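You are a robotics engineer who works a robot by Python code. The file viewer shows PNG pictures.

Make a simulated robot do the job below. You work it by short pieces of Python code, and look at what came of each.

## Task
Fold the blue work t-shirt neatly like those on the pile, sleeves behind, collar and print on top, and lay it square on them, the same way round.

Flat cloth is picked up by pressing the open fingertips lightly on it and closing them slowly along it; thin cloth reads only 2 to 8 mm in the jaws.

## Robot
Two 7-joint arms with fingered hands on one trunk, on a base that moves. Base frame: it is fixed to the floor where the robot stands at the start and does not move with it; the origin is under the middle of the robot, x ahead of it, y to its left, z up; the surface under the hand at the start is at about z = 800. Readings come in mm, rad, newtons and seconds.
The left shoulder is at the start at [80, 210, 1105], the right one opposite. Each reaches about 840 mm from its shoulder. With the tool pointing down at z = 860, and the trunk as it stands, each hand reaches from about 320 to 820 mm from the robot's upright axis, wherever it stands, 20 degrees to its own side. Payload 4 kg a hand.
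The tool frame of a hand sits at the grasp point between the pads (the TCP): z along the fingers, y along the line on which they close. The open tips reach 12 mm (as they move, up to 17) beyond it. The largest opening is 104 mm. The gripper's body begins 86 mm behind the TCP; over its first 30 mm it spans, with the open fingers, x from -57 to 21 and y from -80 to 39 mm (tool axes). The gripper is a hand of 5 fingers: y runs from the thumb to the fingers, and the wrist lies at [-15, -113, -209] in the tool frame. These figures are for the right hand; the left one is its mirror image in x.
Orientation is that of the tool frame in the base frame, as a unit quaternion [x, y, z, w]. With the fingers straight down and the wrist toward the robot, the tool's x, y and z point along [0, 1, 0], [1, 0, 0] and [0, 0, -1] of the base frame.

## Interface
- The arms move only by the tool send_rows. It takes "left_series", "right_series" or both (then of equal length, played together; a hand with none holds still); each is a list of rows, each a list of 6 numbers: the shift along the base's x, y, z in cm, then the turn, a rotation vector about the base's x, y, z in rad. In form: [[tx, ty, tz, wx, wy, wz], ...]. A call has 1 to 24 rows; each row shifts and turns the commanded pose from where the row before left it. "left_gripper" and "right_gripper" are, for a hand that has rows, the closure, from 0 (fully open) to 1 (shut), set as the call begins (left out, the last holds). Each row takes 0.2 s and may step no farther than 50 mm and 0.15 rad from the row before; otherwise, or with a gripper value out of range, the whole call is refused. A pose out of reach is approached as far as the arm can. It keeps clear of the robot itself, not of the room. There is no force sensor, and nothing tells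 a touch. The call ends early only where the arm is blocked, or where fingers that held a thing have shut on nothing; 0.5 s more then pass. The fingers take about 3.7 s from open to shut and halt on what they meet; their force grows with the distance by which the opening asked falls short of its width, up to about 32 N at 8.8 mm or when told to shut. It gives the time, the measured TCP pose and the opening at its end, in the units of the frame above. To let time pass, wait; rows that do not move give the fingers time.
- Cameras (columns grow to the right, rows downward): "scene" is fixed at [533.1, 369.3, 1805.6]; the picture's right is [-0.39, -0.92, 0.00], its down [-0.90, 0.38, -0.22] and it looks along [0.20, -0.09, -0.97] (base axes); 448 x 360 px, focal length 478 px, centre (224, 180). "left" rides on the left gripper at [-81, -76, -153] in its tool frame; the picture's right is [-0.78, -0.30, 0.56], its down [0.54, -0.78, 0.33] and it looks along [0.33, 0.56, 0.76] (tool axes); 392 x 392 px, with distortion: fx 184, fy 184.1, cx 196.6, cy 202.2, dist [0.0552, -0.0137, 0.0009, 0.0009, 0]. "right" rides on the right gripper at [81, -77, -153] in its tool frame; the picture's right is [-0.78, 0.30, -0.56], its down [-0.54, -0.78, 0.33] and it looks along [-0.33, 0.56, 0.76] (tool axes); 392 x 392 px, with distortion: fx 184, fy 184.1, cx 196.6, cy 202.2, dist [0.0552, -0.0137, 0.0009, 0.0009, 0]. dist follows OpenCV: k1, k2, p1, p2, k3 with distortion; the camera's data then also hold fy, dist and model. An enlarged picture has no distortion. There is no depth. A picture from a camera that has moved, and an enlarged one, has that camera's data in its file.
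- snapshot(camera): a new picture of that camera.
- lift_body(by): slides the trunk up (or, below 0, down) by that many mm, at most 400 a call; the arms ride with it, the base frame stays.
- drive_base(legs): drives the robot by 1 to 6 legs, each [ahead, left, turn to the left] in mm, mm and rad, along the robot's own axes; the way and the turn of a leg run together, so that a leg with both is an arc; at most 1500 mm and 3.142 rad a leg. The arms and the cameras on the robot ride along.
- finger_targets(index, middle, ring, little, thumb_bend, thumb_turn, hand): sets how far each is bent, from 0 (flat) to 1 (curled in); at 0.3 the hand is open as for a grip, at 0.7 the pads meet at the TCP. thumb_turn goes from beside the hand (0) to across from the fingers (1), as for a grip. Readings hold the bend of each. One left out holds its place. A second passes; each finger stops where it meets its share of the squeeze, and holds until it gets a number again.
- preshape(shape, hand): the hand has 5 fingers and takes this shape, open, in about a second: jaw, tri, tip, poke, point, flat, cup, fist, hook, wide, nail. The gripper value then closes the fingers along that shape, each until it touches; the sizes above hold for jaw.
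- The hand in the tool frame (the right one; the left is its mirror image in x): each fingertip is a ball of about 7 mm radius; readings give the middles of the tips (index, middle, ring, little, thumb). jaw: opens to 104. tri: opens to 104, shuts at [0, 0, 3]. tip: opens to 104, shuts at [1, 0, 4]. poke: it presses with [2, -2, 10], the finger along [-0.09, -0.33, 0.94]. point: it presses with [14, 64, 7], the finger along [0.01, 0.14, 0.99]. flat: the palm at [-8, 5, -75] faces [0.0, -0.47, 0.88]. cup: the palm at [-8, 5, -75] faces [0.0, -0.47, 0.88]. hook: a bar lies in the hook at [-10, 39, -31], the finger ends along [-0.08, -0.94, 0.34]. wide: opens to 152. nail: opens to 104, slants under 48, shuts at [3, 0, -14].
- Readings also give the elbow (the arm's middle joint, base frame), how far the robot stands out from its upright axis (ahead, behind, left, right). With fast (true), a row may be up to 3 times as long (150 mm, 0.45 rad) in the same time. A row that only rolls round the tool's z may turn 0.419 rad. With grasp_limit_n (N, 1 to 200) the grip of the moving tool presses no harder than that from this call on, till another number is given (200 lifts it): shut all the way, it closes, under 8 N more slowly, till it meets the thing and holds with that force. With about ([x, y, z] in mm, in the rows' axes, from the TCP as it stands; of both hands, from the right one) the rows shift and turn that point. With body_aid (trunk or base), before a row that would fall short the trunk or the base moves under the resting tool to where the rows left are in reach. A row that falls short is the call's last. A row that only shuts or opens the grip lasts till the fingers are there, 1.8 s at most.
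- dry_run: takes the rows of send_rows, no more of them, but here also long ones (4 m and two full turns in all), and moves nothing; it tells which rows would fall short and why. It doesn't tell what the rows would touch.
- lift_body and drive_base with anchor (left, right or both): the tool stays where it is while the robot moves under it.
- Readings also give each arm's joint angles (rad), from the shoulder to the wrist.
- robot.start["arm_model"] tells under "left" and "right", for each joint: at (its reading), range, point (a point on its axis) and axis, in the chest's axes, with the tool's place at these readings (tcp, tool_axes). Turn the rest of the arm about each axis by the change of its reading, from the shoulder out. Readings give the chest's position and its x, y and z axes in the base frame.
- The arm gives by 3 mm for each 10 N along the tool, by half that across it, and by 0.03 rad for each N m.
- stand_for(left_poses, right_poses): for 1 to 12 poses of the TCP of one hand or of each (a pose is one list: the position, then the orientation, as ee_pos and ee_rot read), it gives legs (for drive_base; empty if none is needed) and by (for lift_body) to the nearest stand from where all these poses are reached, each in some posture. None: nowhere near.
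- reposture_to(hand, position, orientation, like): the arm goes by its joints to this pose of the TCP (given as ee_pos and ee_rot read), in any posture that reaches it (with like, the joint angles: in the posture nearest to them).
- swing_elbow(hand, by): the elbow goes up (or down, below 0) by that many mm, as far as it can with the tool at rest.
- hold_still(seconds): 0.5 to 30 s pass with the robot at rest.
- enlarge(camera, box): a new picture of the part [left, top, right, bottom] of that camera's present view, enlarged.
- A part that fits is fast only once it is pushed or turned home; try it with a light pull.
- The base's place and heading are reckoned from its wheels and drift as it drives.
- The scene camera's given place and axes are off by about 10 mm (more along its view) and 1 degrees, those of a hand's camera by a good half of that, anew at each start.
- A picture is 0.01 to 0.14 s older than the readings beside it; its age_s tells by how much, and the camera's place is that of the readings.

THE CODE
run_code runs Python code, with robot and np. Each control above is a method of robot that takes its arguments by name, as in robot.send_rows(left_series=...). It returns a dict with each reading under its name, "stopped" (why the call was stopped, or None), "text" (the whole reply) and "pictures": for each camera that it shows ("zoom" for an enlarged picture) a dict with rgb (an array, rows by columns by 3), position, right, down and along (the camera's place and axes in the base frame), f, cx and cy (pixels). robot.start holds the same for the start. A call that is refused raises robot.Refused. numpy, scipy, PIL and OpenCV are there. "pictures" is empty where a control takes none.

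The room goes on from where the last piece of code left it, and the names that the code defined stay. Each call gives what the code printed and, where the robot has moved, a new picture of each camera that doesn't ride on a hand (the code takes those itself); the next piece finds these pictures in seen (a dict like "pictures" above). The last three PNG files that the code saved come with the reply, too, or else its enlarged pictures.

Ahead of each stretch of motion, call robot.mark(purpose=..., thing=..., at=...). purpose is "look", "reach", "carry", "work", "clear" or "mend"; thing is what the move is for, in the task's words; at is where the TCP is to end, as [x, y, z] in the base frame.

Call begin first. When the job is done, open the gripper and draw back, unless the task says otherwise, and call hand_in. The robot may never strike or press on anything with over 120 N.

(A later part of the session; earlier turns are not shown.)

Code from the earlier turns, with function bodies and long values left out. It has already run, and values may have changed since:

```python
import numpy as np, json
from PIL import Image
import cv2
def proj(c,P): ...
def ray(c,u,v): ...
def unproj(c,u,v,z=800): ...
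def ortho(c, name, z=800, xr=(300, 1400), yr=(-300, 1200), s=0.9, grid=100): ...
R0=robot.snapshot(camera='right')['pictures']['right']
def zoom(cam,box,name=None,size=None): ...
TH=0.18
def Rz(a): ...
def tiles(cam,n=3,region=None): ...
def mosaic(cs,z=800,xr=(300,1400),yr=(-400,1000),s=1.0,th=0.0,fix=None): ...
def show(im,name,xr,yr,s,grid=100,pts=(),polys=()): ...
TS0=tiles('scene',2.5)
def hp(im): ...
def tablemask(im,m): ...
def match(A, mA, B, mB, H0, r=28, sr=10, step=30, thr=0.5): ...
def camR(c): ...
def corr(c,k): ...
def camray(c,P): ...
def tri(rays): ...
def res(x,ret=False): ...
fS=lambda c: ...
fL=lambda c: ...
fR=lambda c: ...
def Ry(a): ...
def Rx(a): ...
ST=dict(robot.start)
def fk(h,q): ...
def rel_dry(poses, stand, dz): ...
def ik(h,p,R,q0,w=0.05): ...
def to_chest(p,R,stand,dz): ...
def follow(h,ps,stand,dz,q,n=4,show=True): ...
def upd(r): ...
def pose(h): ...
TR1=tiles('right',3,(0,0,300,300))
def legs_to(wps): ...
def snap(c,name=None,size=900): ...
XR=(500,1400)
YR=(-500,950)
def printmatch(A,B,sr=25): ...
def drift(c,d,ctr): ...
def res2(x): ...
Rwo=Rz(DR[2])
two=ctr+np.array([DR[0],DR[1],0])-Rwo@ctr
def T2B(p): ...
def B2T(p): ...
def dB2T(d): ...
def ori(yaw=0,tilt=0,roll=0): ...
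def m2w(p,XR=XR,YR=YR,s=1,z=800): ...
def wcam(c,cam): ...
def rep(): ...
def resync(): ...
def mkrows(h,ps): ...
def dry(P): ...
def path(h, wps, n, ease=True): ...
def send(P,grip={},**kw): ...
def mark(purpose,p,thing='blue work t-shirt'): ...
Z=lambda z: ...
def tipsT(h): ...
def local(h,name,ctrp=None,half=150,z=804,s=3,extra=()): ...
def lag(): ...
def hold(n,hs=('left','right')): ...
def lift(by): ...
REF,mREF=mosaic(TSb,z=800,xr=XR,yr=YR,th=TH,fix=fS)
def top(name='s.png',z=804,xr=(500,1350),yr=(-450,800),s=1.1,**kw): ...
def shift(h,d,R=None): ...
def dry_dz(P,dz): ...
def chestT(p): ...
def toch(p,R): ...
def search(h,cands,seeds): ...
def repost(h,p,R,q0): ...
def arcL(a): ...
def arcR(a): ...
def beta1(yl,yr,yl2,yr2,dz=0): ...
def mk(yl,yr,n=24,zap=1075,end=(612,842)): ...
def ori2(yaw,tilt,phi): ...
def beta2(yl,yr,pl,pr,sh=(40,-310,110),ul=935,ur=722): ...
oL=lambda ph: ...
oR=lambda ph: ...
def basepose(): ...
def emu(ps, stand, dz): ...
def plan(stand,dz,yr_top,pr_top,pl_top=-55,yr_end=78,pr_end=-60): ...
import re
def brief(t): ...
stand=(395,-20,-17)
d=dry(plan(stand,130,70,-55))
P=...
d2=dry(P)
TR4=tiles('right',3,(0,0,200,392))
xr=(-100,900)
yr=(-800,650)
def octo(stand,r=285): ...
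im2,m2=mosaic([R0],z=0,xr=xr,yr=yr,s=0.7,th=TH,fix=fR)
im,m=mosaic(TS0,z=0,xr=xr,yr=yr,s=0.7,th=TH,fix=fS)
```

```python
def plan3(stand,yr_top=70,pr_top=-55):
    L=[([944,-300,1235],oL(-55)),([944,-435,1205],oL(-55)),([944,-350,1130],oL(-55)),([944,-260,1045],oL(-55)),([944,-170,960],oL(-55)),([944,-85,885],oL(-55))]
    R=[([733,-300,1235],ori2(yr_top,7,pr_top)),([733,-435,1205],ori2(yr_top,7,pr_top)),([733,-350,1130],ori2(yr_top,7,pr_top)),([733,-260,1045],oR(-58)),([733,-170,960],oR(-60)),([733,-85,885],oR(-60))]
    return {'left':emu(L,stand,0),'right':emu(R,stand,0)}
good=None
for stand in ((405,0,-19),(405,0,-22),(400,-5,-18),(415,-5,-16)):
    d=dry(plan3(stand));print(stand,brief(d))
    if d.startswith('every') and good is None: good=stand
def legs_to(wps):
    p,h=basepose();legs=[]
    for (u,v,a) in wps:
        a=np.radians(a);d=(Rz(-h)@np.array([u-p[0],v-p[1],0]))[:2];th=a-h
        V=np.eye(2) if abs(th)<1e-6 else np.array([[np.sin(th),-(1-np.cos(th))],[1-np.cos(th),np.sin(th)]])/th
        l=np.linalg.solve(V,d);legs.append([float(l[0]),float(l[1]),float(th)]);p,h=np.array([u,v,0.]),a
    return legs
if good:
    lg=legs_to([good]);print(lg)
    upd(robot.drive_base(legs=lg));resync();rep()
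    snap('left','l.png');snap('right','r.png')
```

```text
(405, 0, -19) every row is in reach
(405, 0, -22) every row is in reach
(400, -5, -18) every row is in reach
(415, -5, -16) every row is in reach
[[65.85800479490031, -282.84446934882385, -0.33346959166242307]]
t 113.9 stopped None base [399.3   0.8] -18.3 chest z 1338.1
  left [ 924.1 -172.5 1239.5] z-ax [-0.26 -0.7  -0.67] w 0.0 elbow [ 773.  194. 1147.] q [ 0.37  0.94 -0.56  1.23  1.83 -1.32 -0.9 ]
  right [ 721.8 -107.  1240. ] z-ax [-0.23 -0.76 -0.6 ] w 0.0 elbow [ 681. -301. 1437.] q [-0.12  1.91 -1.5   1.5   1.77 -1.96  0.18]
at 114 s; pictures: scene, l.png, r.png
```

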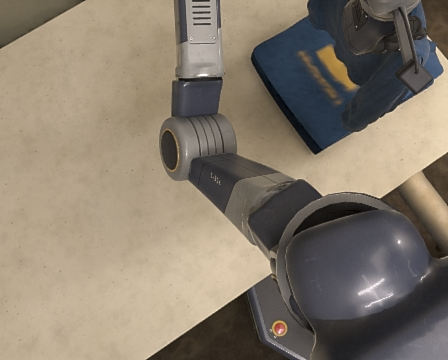

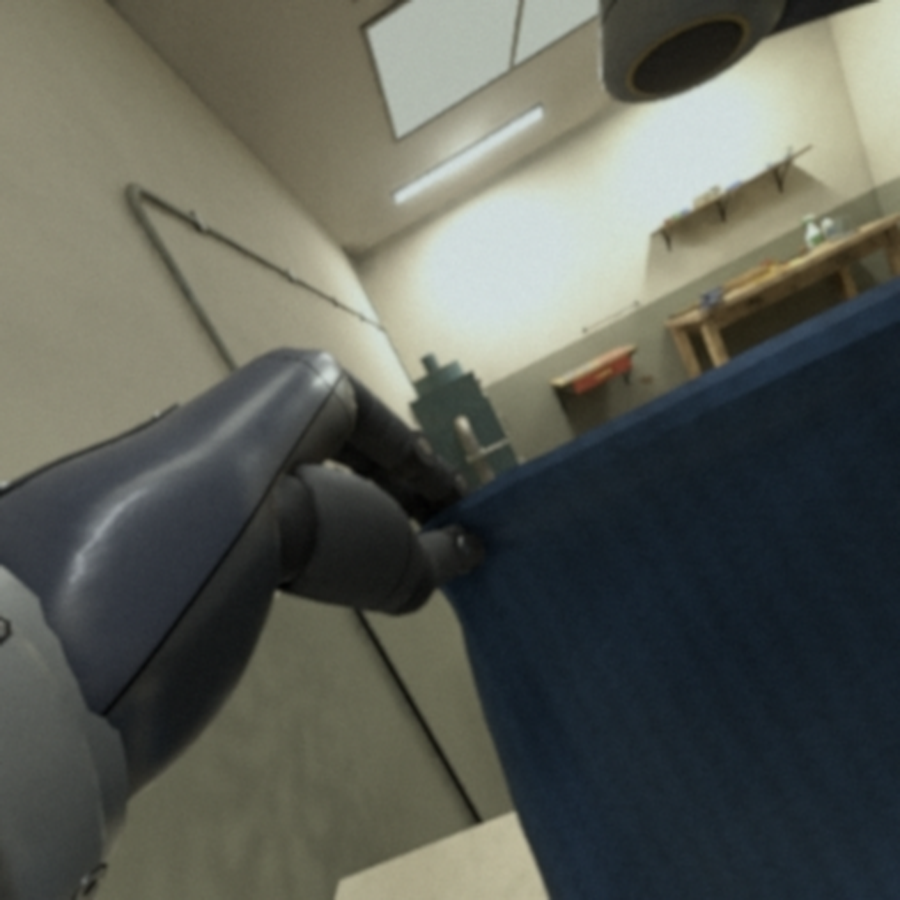

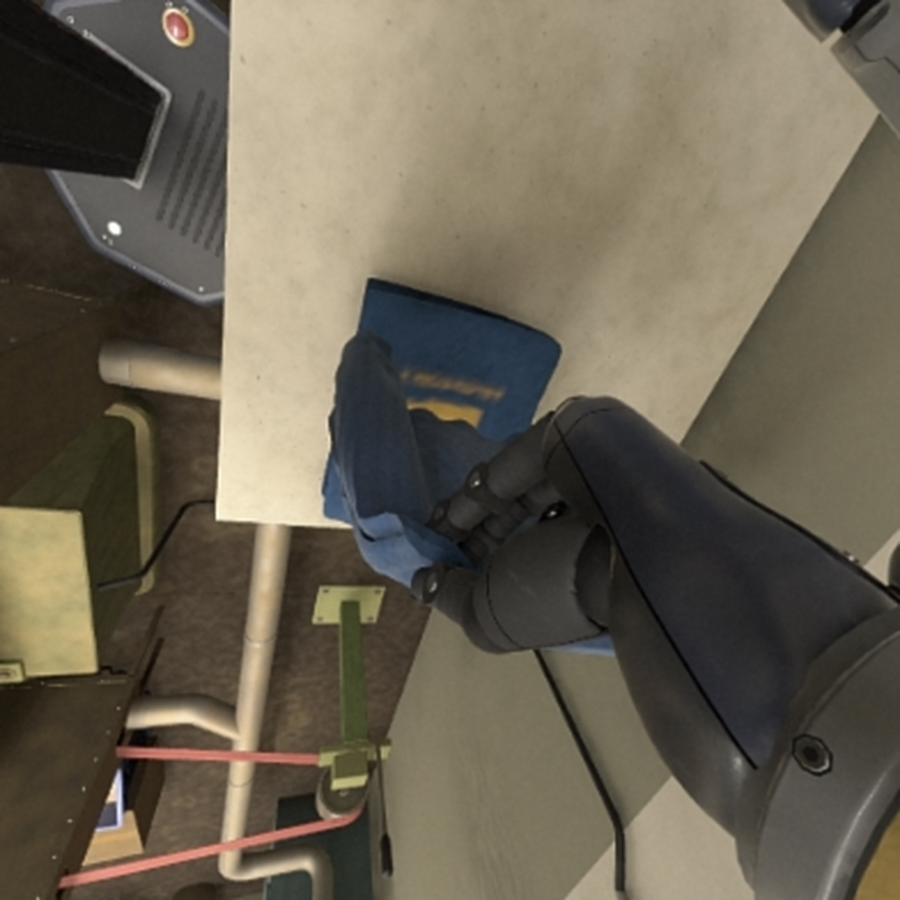

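```python
def localise(h,region=None,n=3,apply=True):
    global Rwo,two
    T=tiles(h,n,region)
    M,mM=mosaic(T,z=800,xr=XR,yr=YR,th=TH,fix=lambda q:wcam(q,h))
    m=match(REF,mREF,M,mM,np.eye(3),sr=25,thr=0.55,step=30)
    print('matches',len(m))
    if len(m)<6: return
    A,inl=cv2.estimateAffinePartial2D(np.float32(m[:,2:4]).copy(),np.float32(m[:,:2]).copy(),method=cv2.RANSAC,ransacReprojThreshold=2.5)
    m=m[inl[:,0]>0]
    a=np.array([m2w(r[2:4])[:2] for r in m]);b=np.array([m2w(r[:2])[:2] for r in m])
    ca,cb=a.mean(0),b.mean(0);Hh=(a-ca).T@(b-cb);ang=np.arctan2(Hh[0,1]-Hh[1,0],Hh[0,0]+Hh[1,1]);R=Rz(ang);t=np.r_[cb,0]-R@np.r_[ca,0]
    print('inliers',len(m),'shift',Rz(-TH)[:2,:2]@(cb-ca),'rot',np.degrees(ang),'scale',np.hypot(A[0,0],A[0,1]),'rms',np.sqrt(np.mean(np.sum((a@R[:2,:2].T+t[:2]-b)**2,1))),'at',Rz(-TH)[:2,:2]@cb)
    if apply: Rwo,two=R@Rwo,R@two+t
localise('right',(90,0,392,260));rep()
z=zoom('scene',[280,0,448,160]);I=Image.fromarray(np.clip(z['rgb']*1.6,0,255).astype(np.uint8));I.resize((I.width*3,I.height*3),Image.LANCZOS).save('s.png')
z=zoom('right',[130,130,280,290]);I=Image.fromarray(np.clip(z['rgb']*1.5,0,255).astype(np.uint8));I.resize((1000,1000),Image.LANCZOS).save('r.png')
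```

```text
matches 165
inliers 163 shift [-6.  -7.7] rot -0.6740018439050282 scale 0.9960986552278134 rms 1.0107596865600705 at [934.2  91. ]
t 113.9 stopped None base [392.2  -0.6] -19.0 chest z 1338.1
  left [ 914.8 -180.  1239.5] z-ax [-0.27 -0.69 -0.67] w 0.0 elbow [ 768.  189. 1147.] q [ 0.37  0.94 -0.56  1.23  1.83 -1.32 -0.9 ]
  right [ 713.3 -112.1 1240. ] z-ax [-0.24 -0.76 -0.6 ] w 0.0 elbow [ 670. -306. 1437.] q [-0.12  1.91 -1.5   1.5   1.77 -1.96  0.18]
at 117 s; pictures: s.png, r.png
```

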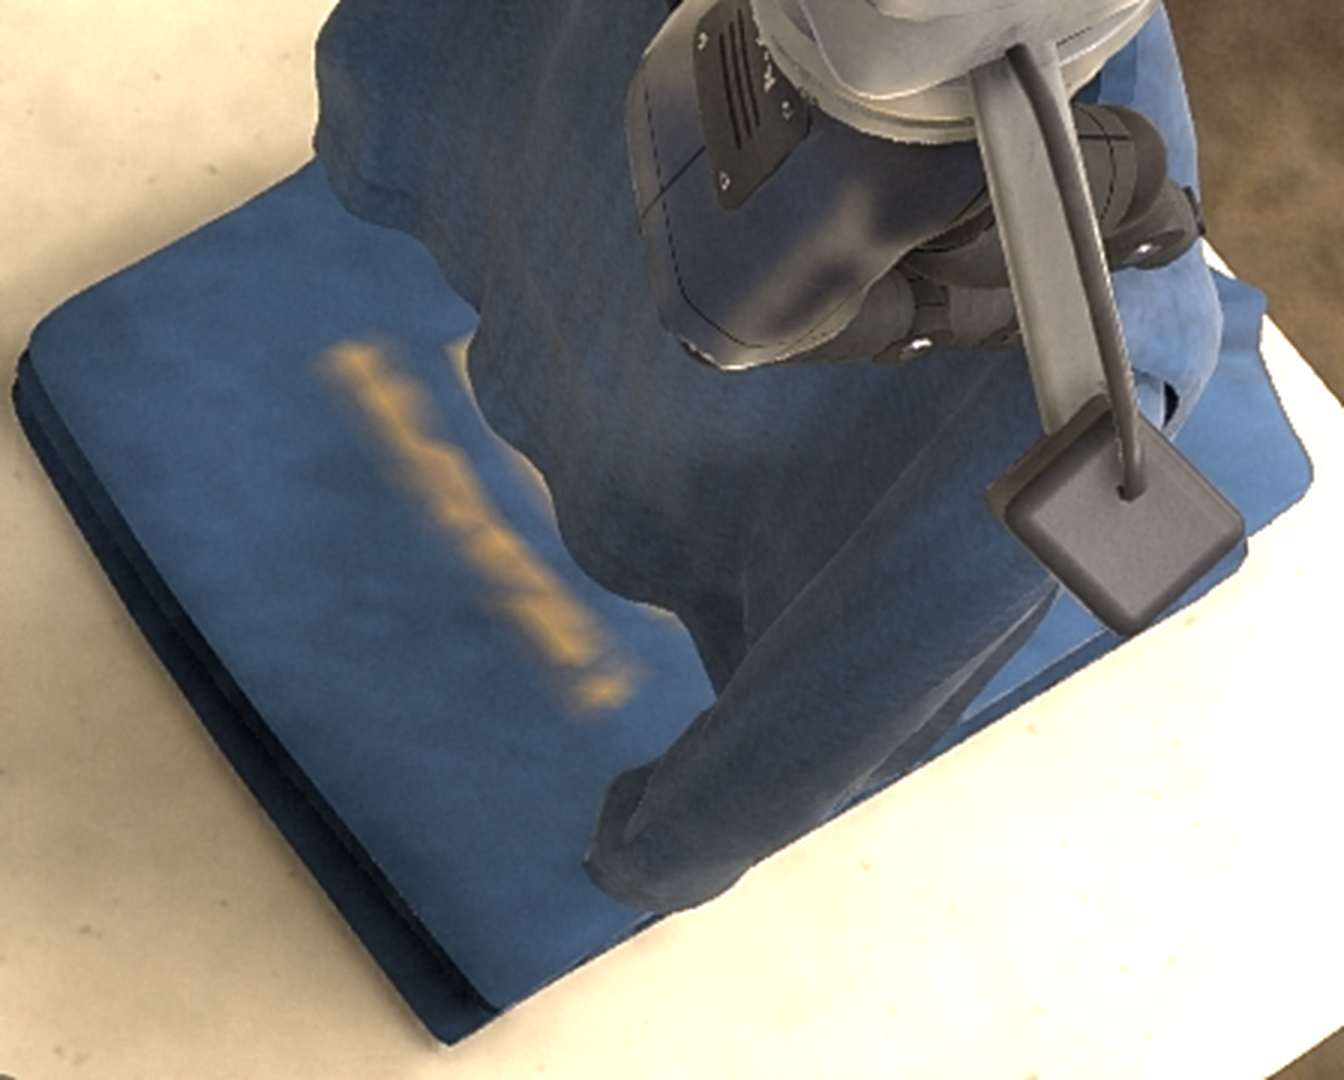

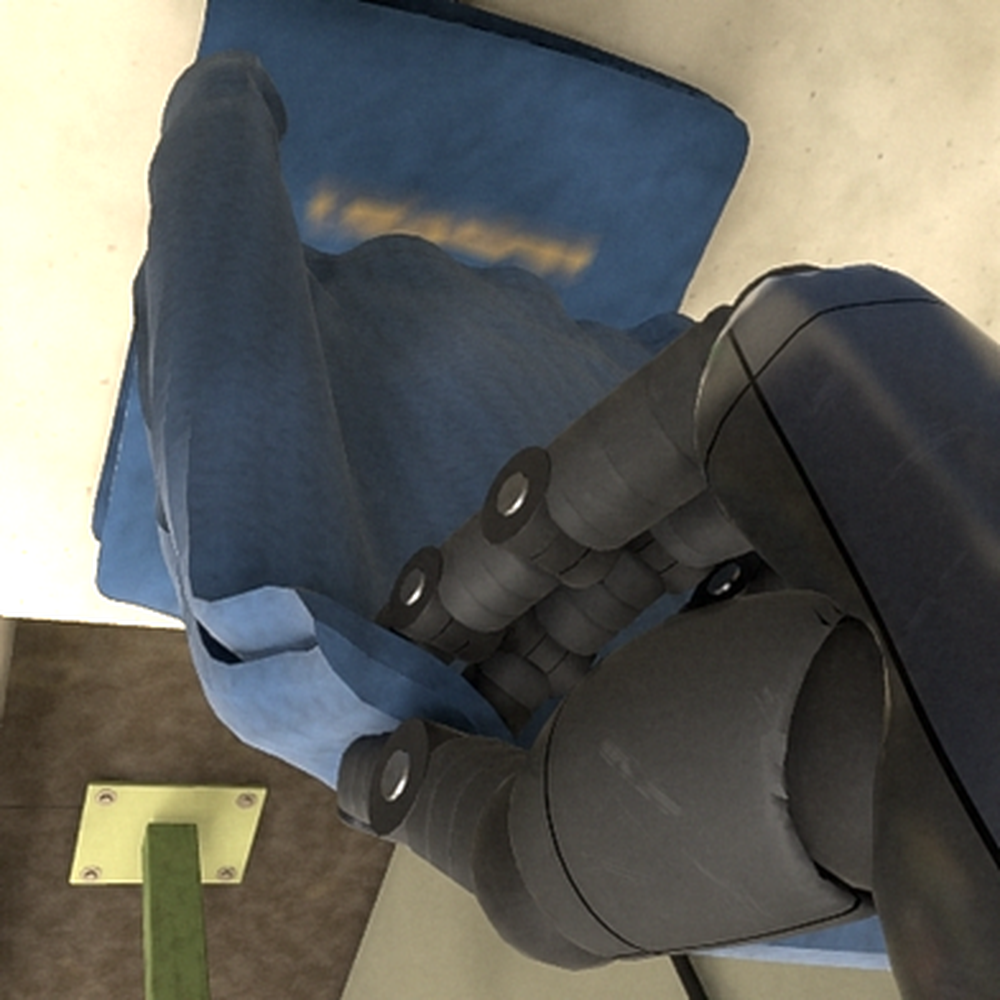

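```python
P={'left':path('left',[([935,-300,1232],oL(-55)),([942,-432,1205],oL(-55))],14),'right':path('right',[([724,-280,1232],ori2(70,7,-56)),([730,-430,1205],ori2(72,7,-55))],14)}
ext={'left':[([943,-260,1042],oL(-55)),([944,-170,957],oL(-55)),([944,-88,880],oL(-55))],'right':[([731,-260,1042],oR(-58)),([732,-170,957],oR(-60)),([732,-88,880],oR(-60))]}
d=dry({h:P[h]+ext[h] for h in P});print(brief(d))
if d.startswith('every'):
    send(P);rep();lag()
    snap('left','l.png',700);snap('right','r.png');snap('scene','s.png',1000)
```

```text
every row is in reach
t 121.3 stopped None base [392.2  -0.6] -19.0 chest z 1338.1
  left [ 942.2 -430.4 1205.3] z-ax [-0.02 -0.75 -0.66] w 0.0 elbow [ 765.   42. 1191.] q [-0.22  1.11 -0.56  0.72  1.65 -0.61 -0.95]
  right [ 730.  -427.5 1205. ] z-ax [ 0.04 -0.75 -0.66] w 0.0 elbow [ 460. -518. 1370.] q [ 0.96  1.7  -1.32  1.83  1.45 -1.7  -0.85]
left: z 1205.3 d [0.2 1.6 0.3] rot [-5. -3. -2.] w 0.0 tipz [1207.8 1204.5 1199.9 1207.5 1197. ]
right: z 1205.0 d [0.  2.5 0. ] rot [-1. -2.  1.] w 0.0 tipz [1196.5 1202.6 1213.9 1222.7 1210.3]
at 122 s; pictures: scene, l.png, r.png, s.png
```

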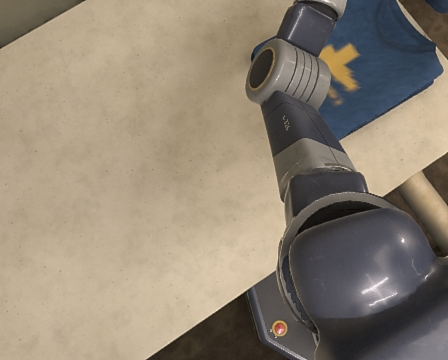

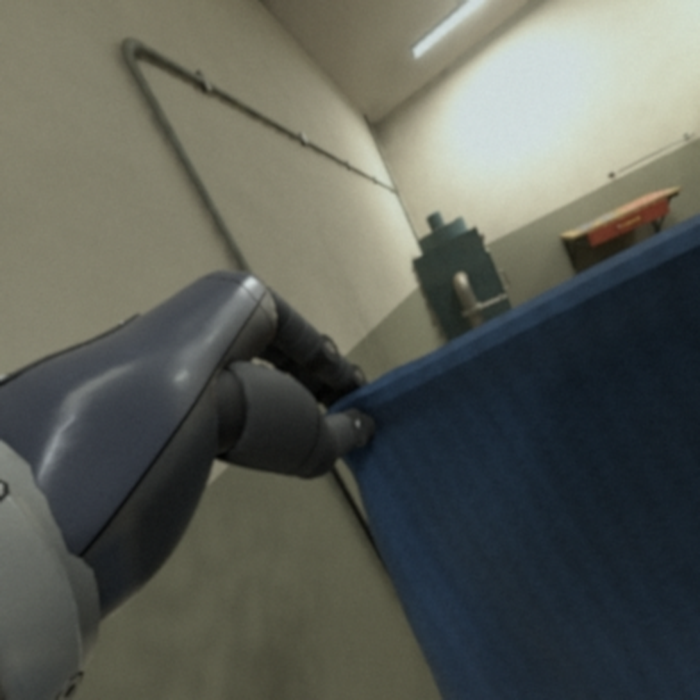

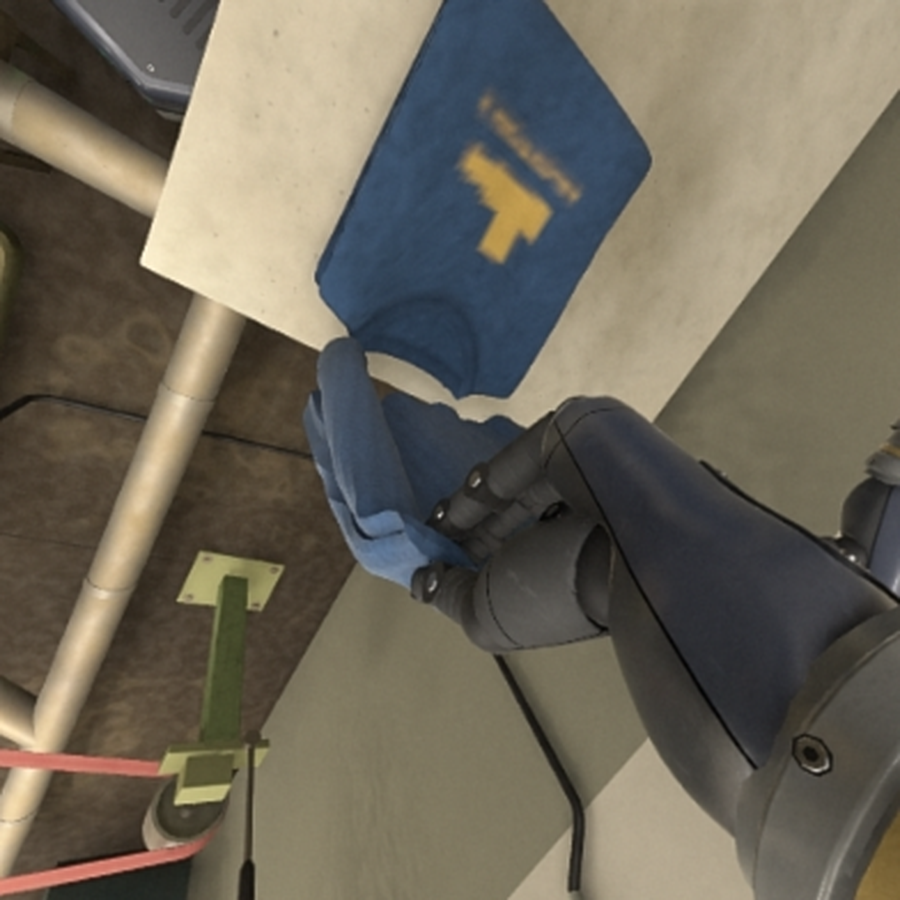

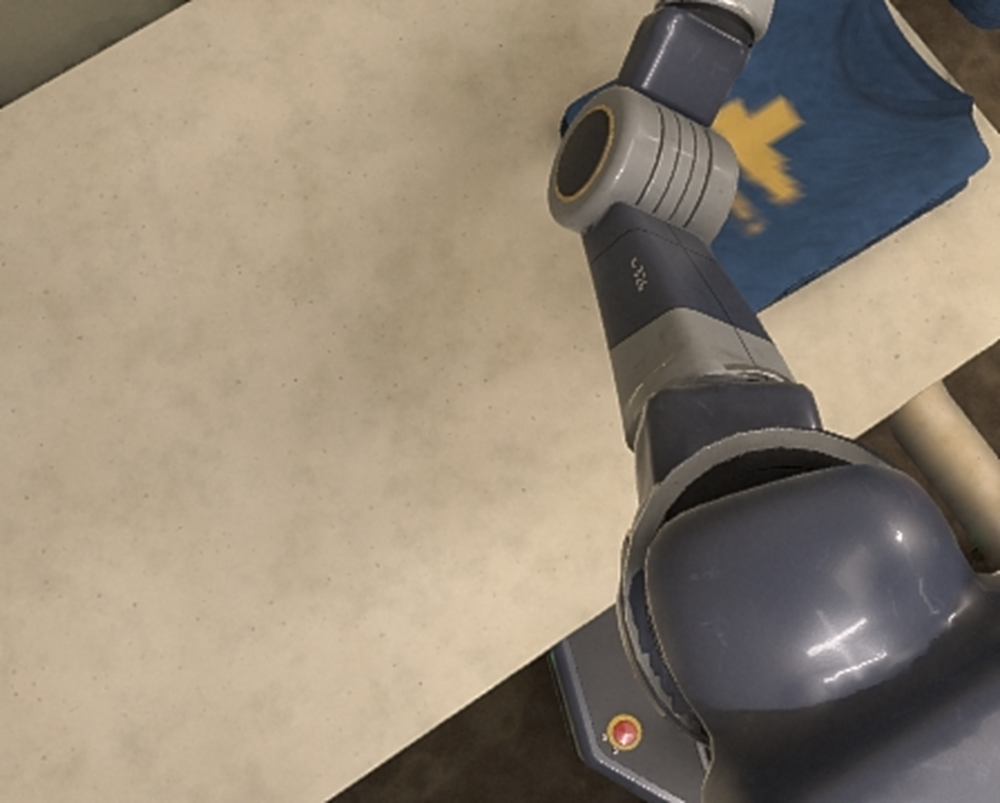

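```python
zs=wcam(zoom('scene',[374,0,448,60],'s.png',896),'scene');zr=wcam(zoom('right',[120,130,240,250],'r.png',980),'right')
s0=wcam(snap('scene'),'scene');r0=wcam(snap('right'),'right')
P3=tri([(s0['position'],ray(s0,438,11)),(r0['position'],ray(r0,343/2.296,340/2.296))]);print(Rz(-TH)@P3)
for px in ((430,402),(500,418)):
    d=Rz(-TH)@ray(r0,px[0]/2.296,px[1]/2.296);o=Rz(-TH)@r0['position'];print([(o+d*(v-o[1])/d[1]).round() for v in (-400,-415,-430)])
```

```text
[ 759.7 -403.4  928.6]
[array([ 773., -400., 1046.]), array([ 813., -415.,  965.]), array([ 853., -430.,  883.])]
[array([ 901., -400.,  959.]), array([ 976., -415.,  853.]), array([1051., -430.,  748.])]
at 123 s; pictures: s.png, r.png
```

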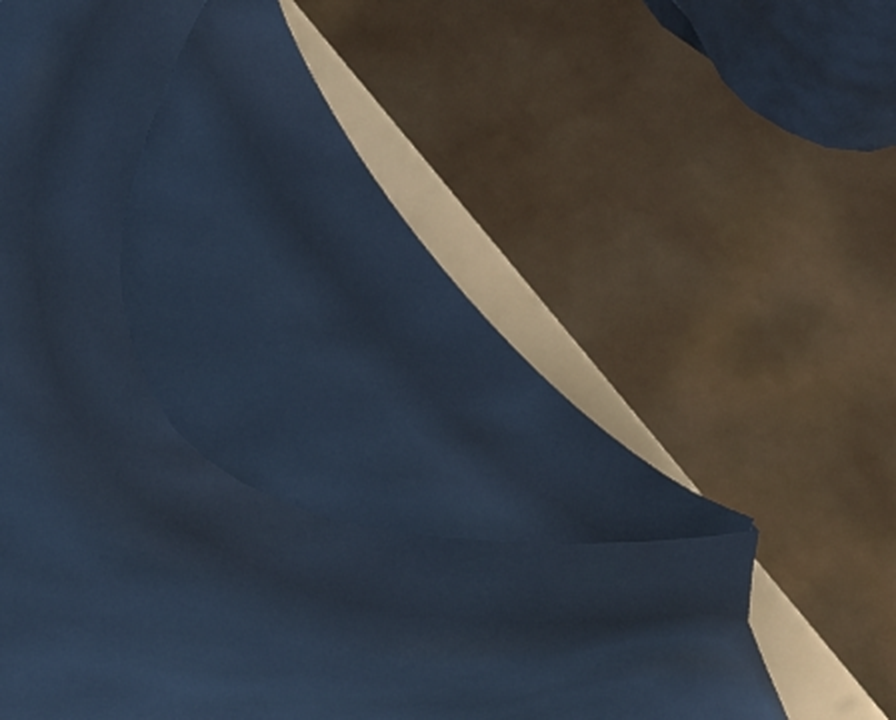

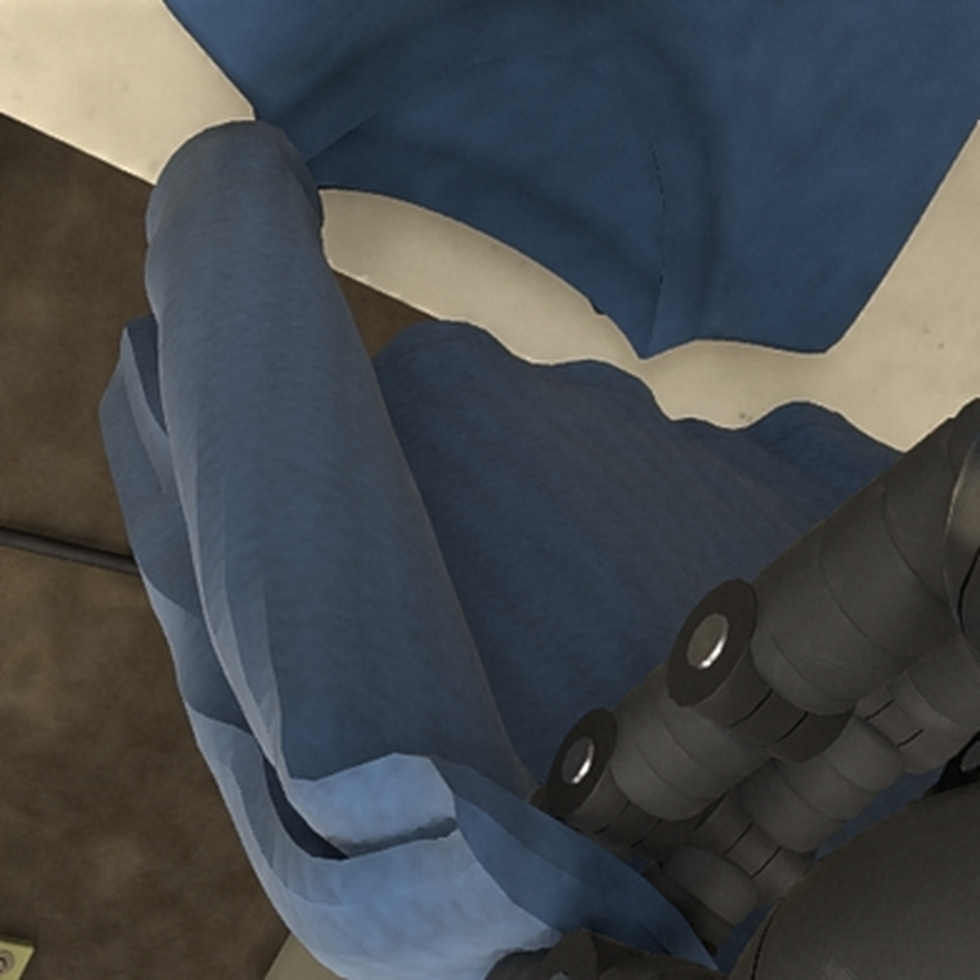

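```python
P={'left':path('left',[([942,-385,1160],oL(-55)),([943,-260,1040],oL(-55)),([944,-170,953],oL(-55)),([944,-100,890],oL(-55))],20),
   'right':path('right',[([730,-384,1160],ori2(73,7,-56)),([731,-260,1040],oR(-58)),([732,-170,953],oR(-60)),([732,-100,890],oR(-60))],20)}
d=dry(P);print(brief(d))
PILE=[(704,-60),(696,-385),(755,-413),(905,-413),(976,-385),(974,-68)]
if d.startswith('every'):
    send(P);rep();lag()
    snap('left','l.png');snap('right','r.png');top(z=872,xr=(600,1100),yr=(-500,50),s=2,polys=[PILE])
```

```text
every row is in reach
t 127.8 stopped None base [392.2  -0.5] -18.9 chest z 1338.3
  left [944.3 -97.5 890.2] z-ax [-0.03 -0.75 -0.66] w 0.0 elbow [ 669.  184. 1069.] q [ 0.38  0.52 -0.35  0.58  1.81 -1.29 -1.89]
  right [732.  -97.7 890.9] z-ax [ 0.03 -0.8  -0.6 ] w 0.0 elbow [ 662. -279. 1205.] q [-0.21  1.09 -1.84  1.31  0.93 -1.46 -0.07]
left: z 890.2 d [0.3 2.5 0.2] rot [-5. -0. -1.] w 0.0 tipz [892.7 889.4 884.7 892.2 881.9]
right: z 890.9 d [-0.   2.3  0.9] rot [ 2. -1.  1.] w 0.0 tipz [882.8 889.  897.6 904.5 897.5]
at 128 s; pictures: scene, l.png, r.png, s.png
```

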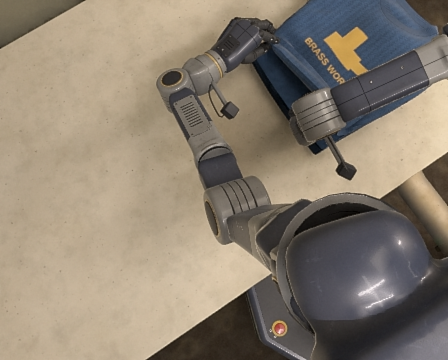

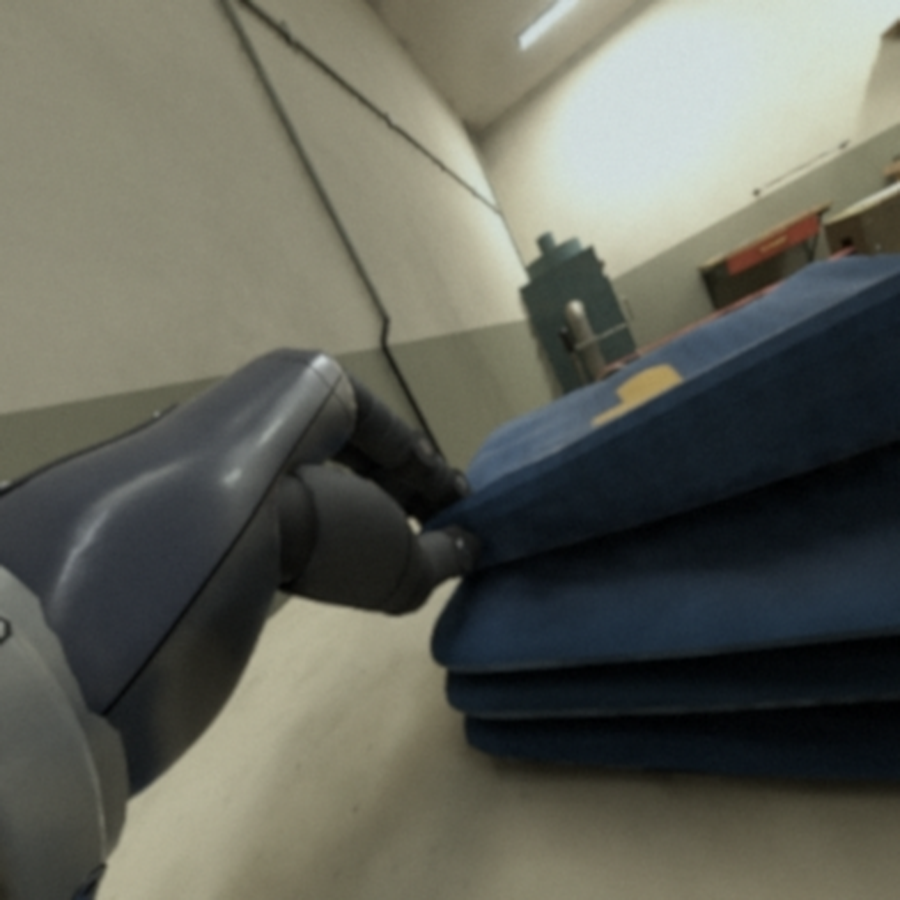

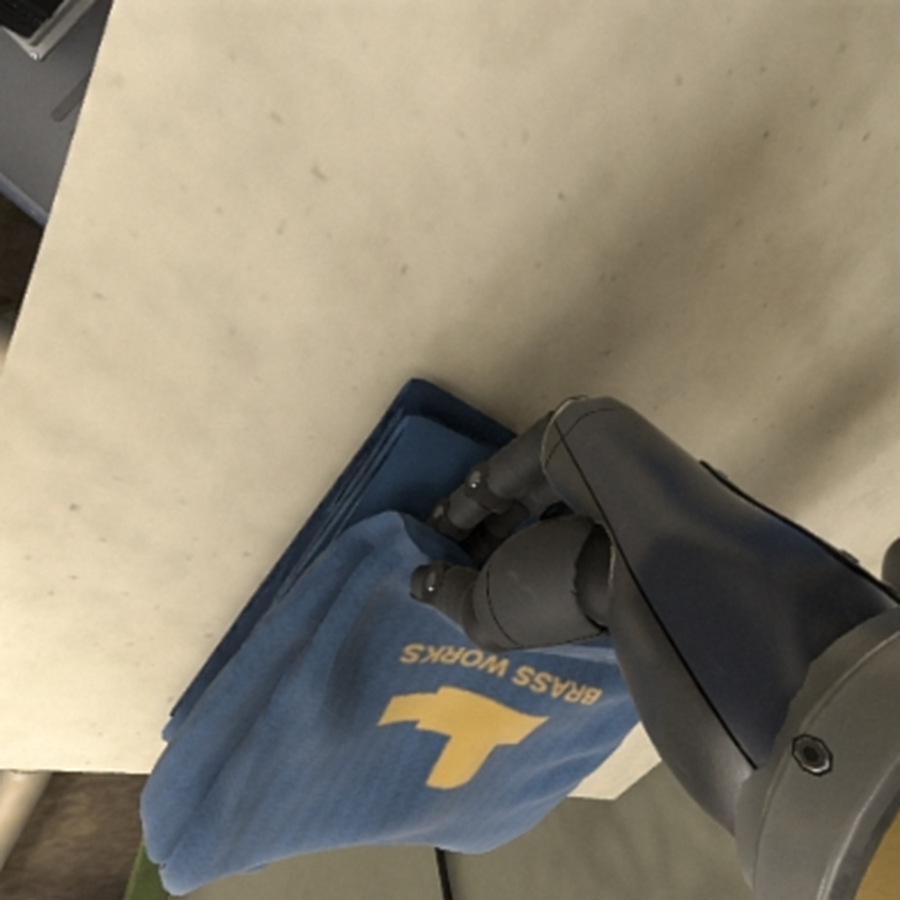

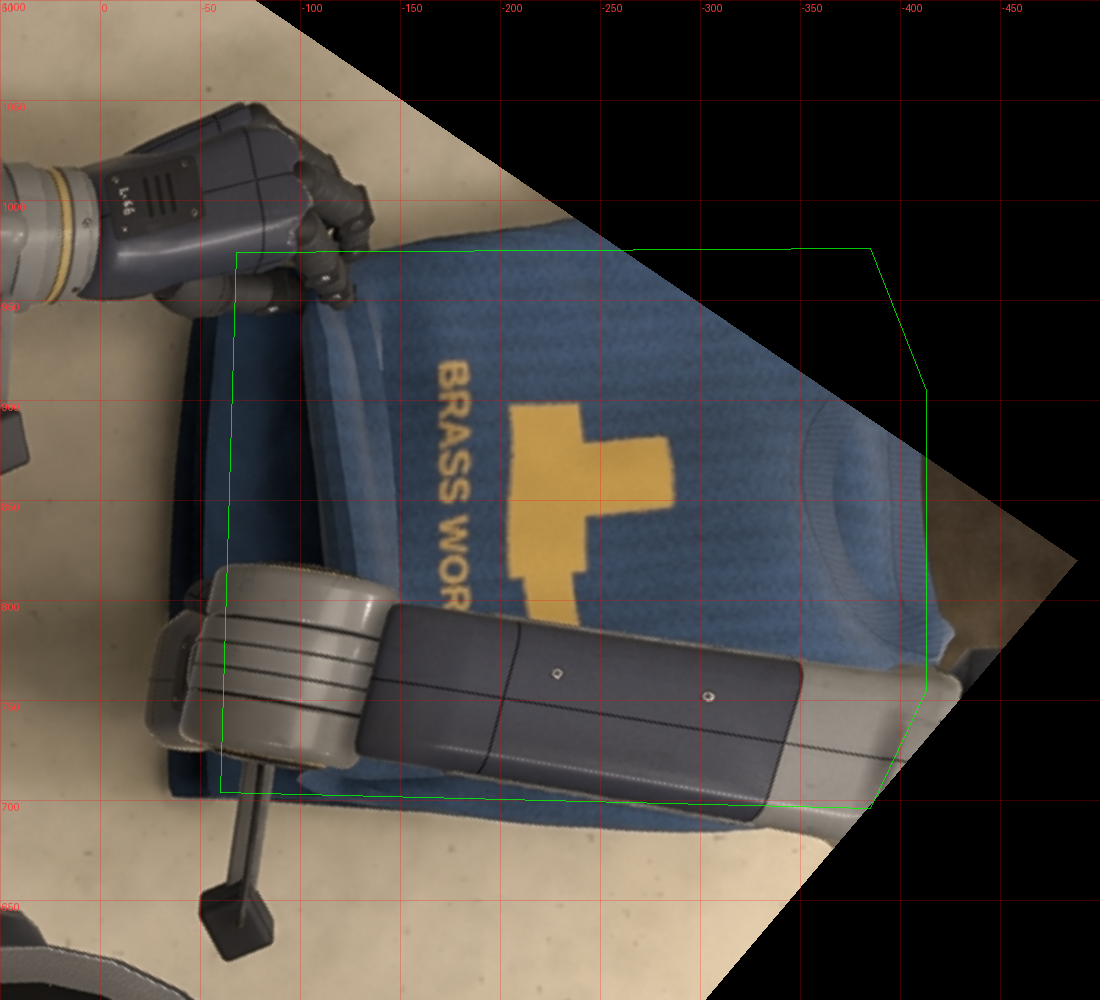

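```python
s0=wcam(snap('scene'),'scene');r0=wcam(snap('right'),'right')
def orthopt(u,v,z): return Rz(TH)@np.array([u,v,z])
for (u,v),px in (((898,-205),(549,717)),((899,-240),(531,742)),((880,-283),(473,783)),((847,-287),(428,783))):
    d=orthopt(u,v,872)-s0['position'];d/=np.linalg.norm(d)
    print(Rz(-TH)@tri([(s0['position'],d),(r0['position'],ray(r0,px[0]/2.296,px[1]/2.296))]))
xr=(600,1100);yr=(-500,50)
TR5=tiles('right',3,(50,150,300,392))
im,m=mosaic(TR5,z=872,xr=xr,yr=yr,s=2,th=TH,fix=lambda q:wcam(q,'right'));show(im,'r.png',xr,yr,2,grid=50,polys=[PILE])
z=zoom('scene',[240,0,360,110]);I=Image.fromarray(np.clip(z['rgb']*1.4,0,255).astype(np.uint8));I.resize((I.width*2,I.height*2),Image.LANCZOS).save('s.png')
z=zoom('left',[170,90,392,312]);I=Image.fromarray(np.clip(z['rgb']*1.9,0,255).astype(np.uint8));I.resize((900,900),Image.LANCZOS).save('l.png')
```

```text
[ 892.6 -195.7  889.3]
[ 894.6 -224.9  891.6]
[ 874.5 -267.8  894.5]
[ 842.4 -274.4  891.7]
at 129 s; pictures: r.png, s.png, l.png
```

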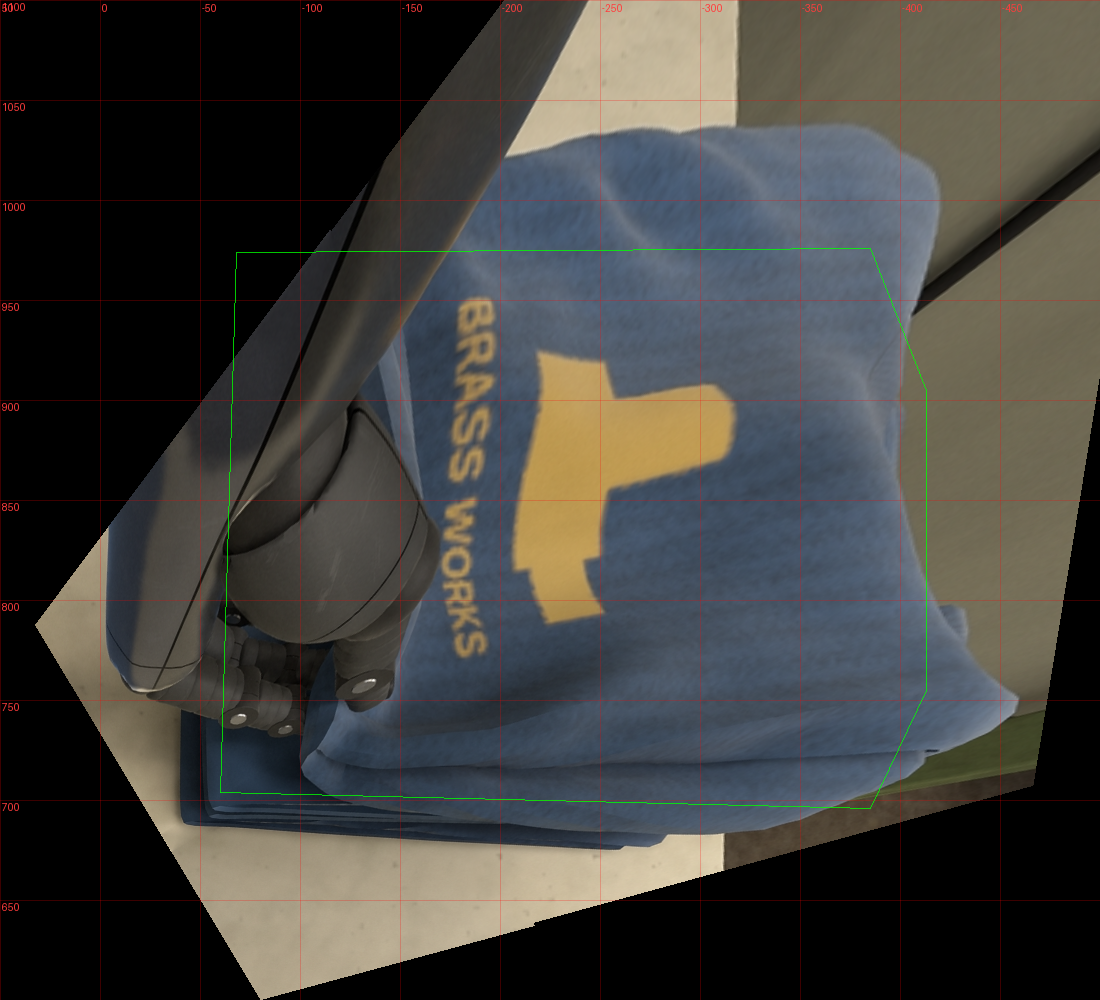

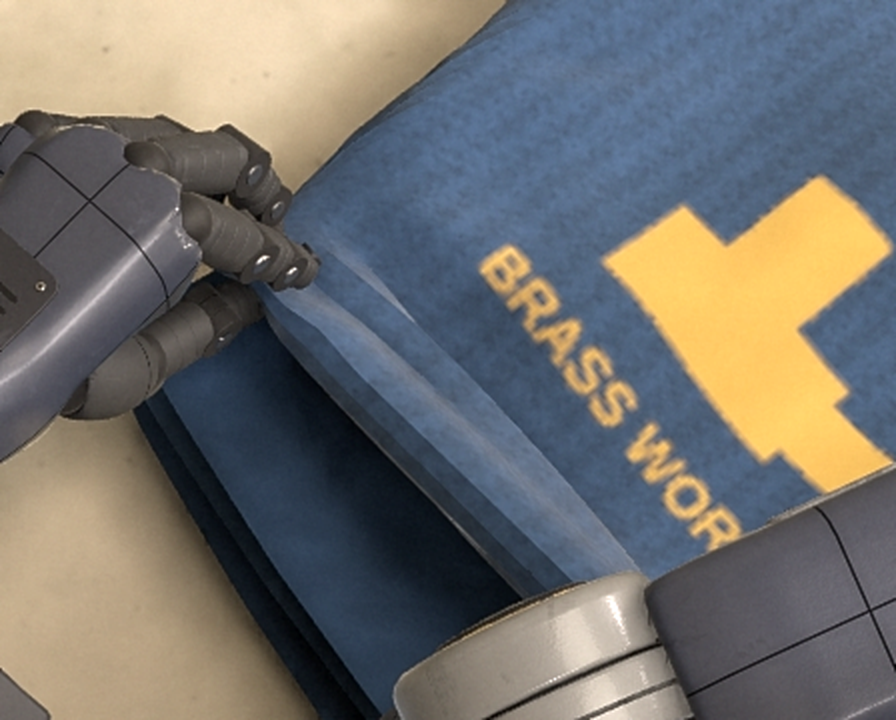

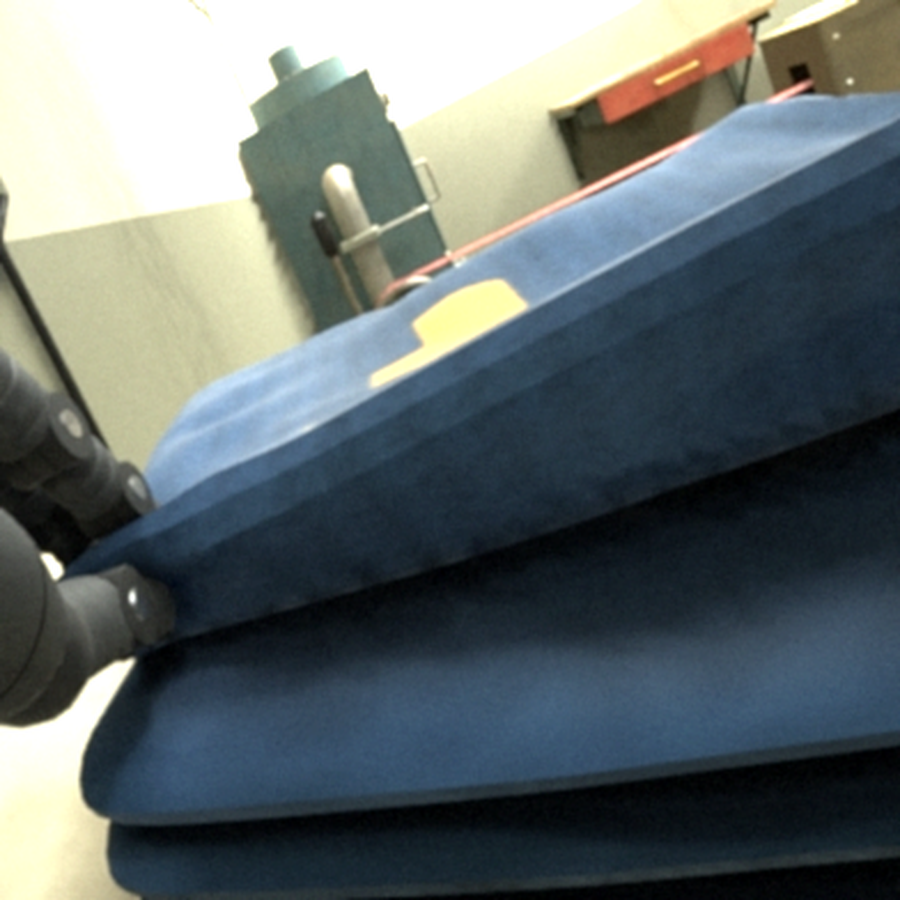

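```python
P={'left':path('left',[([943,-80,883],oL(-67))],5),'right':path('right',[([730,-80,887],oR(-72))],5)}
ext={'left':[([943,-20,890],oL(-67))],'right':[([730,-20,893],oR(-72))]}
d=dry({h:P[h]+ext[h] for h in P});print(brief(d))
if d.startswith('every'):
    send(P);rep();lag()
    z=zoom('left',[170,90,392,312]);I=Image.fromarray(np.clip(z['rgb']*1.9,0,255).astype(np.uint8));I.resize((900,900),Image.LANCZOS).save('l.png')
    snap('right','r.png');top(z=885,xr=(600,1100),yr=(-500,50),s=2,polys=[PILE])
```

```text
right : row 6 (row 6: the arm would meet the other arm; short by 5.0 mm and 0.0
at 129 s; pictures: scene
```

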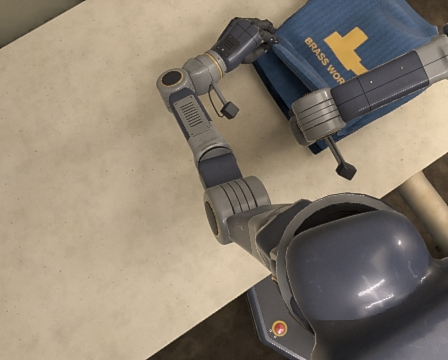

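```python
ext={'left':[([943,-42,888],oL(-67)),([943,-15,930],oL(-60))],'right':[([728,-42,892],oR(-72)),([700,-35,950],oR(-55))]}
d=dry({h:P[h]+ext[h] for h in P});print(brief(d))
if d.startswith('every'):
    send(P);rep();lag()
    z=zoom('left',[170,90,392,312]);I=Image.fromarray(np.clip(z['rgb']*1.9,0,255).astype(np.uint8));I.resize((900,900),Image.LANCZOS).save('l.png')
    snap('right','r.png');top(z=885,xr=(600,1100),yr=(-500,50),s=2,polys=[PILE])
```

```text
every row is in reach
t 130.8 stopped None base [392.2  -0.6] -19.0 chest z 1338.3
  left [942.2 -78.2 884.4] z-ax [-0.02 -0.87 -0.5 ] w 0.0 elbow [ 718.  172. 1099.] q [ 0.31  0.71 -0.24  0.03  1.98 -1.56 -2.21]
  right [730.3 -77.8 887.5] z-ax [ 0.03 -0.91 -0.42] w 0.0 elbow [ 665. -207. 1200.] q [-0.48  1.07 -1.81  1.04  0.96 -1.59 -0.07]
left: z 884.4 d [-0.8  1.8  1.4] rot [ 2. -1.  2.] w 0.0 tipz [888.6 885.4 878.7 883.6 875.4]
right: z 887.5 d [0.3 2.2 0.5] rot [-2. -2.  2.] w 0.0 tipz [879.4 885.3 894.7 899.5 897. ]
at 132 s; pictures: scene, l.png, r.png, s.png
```

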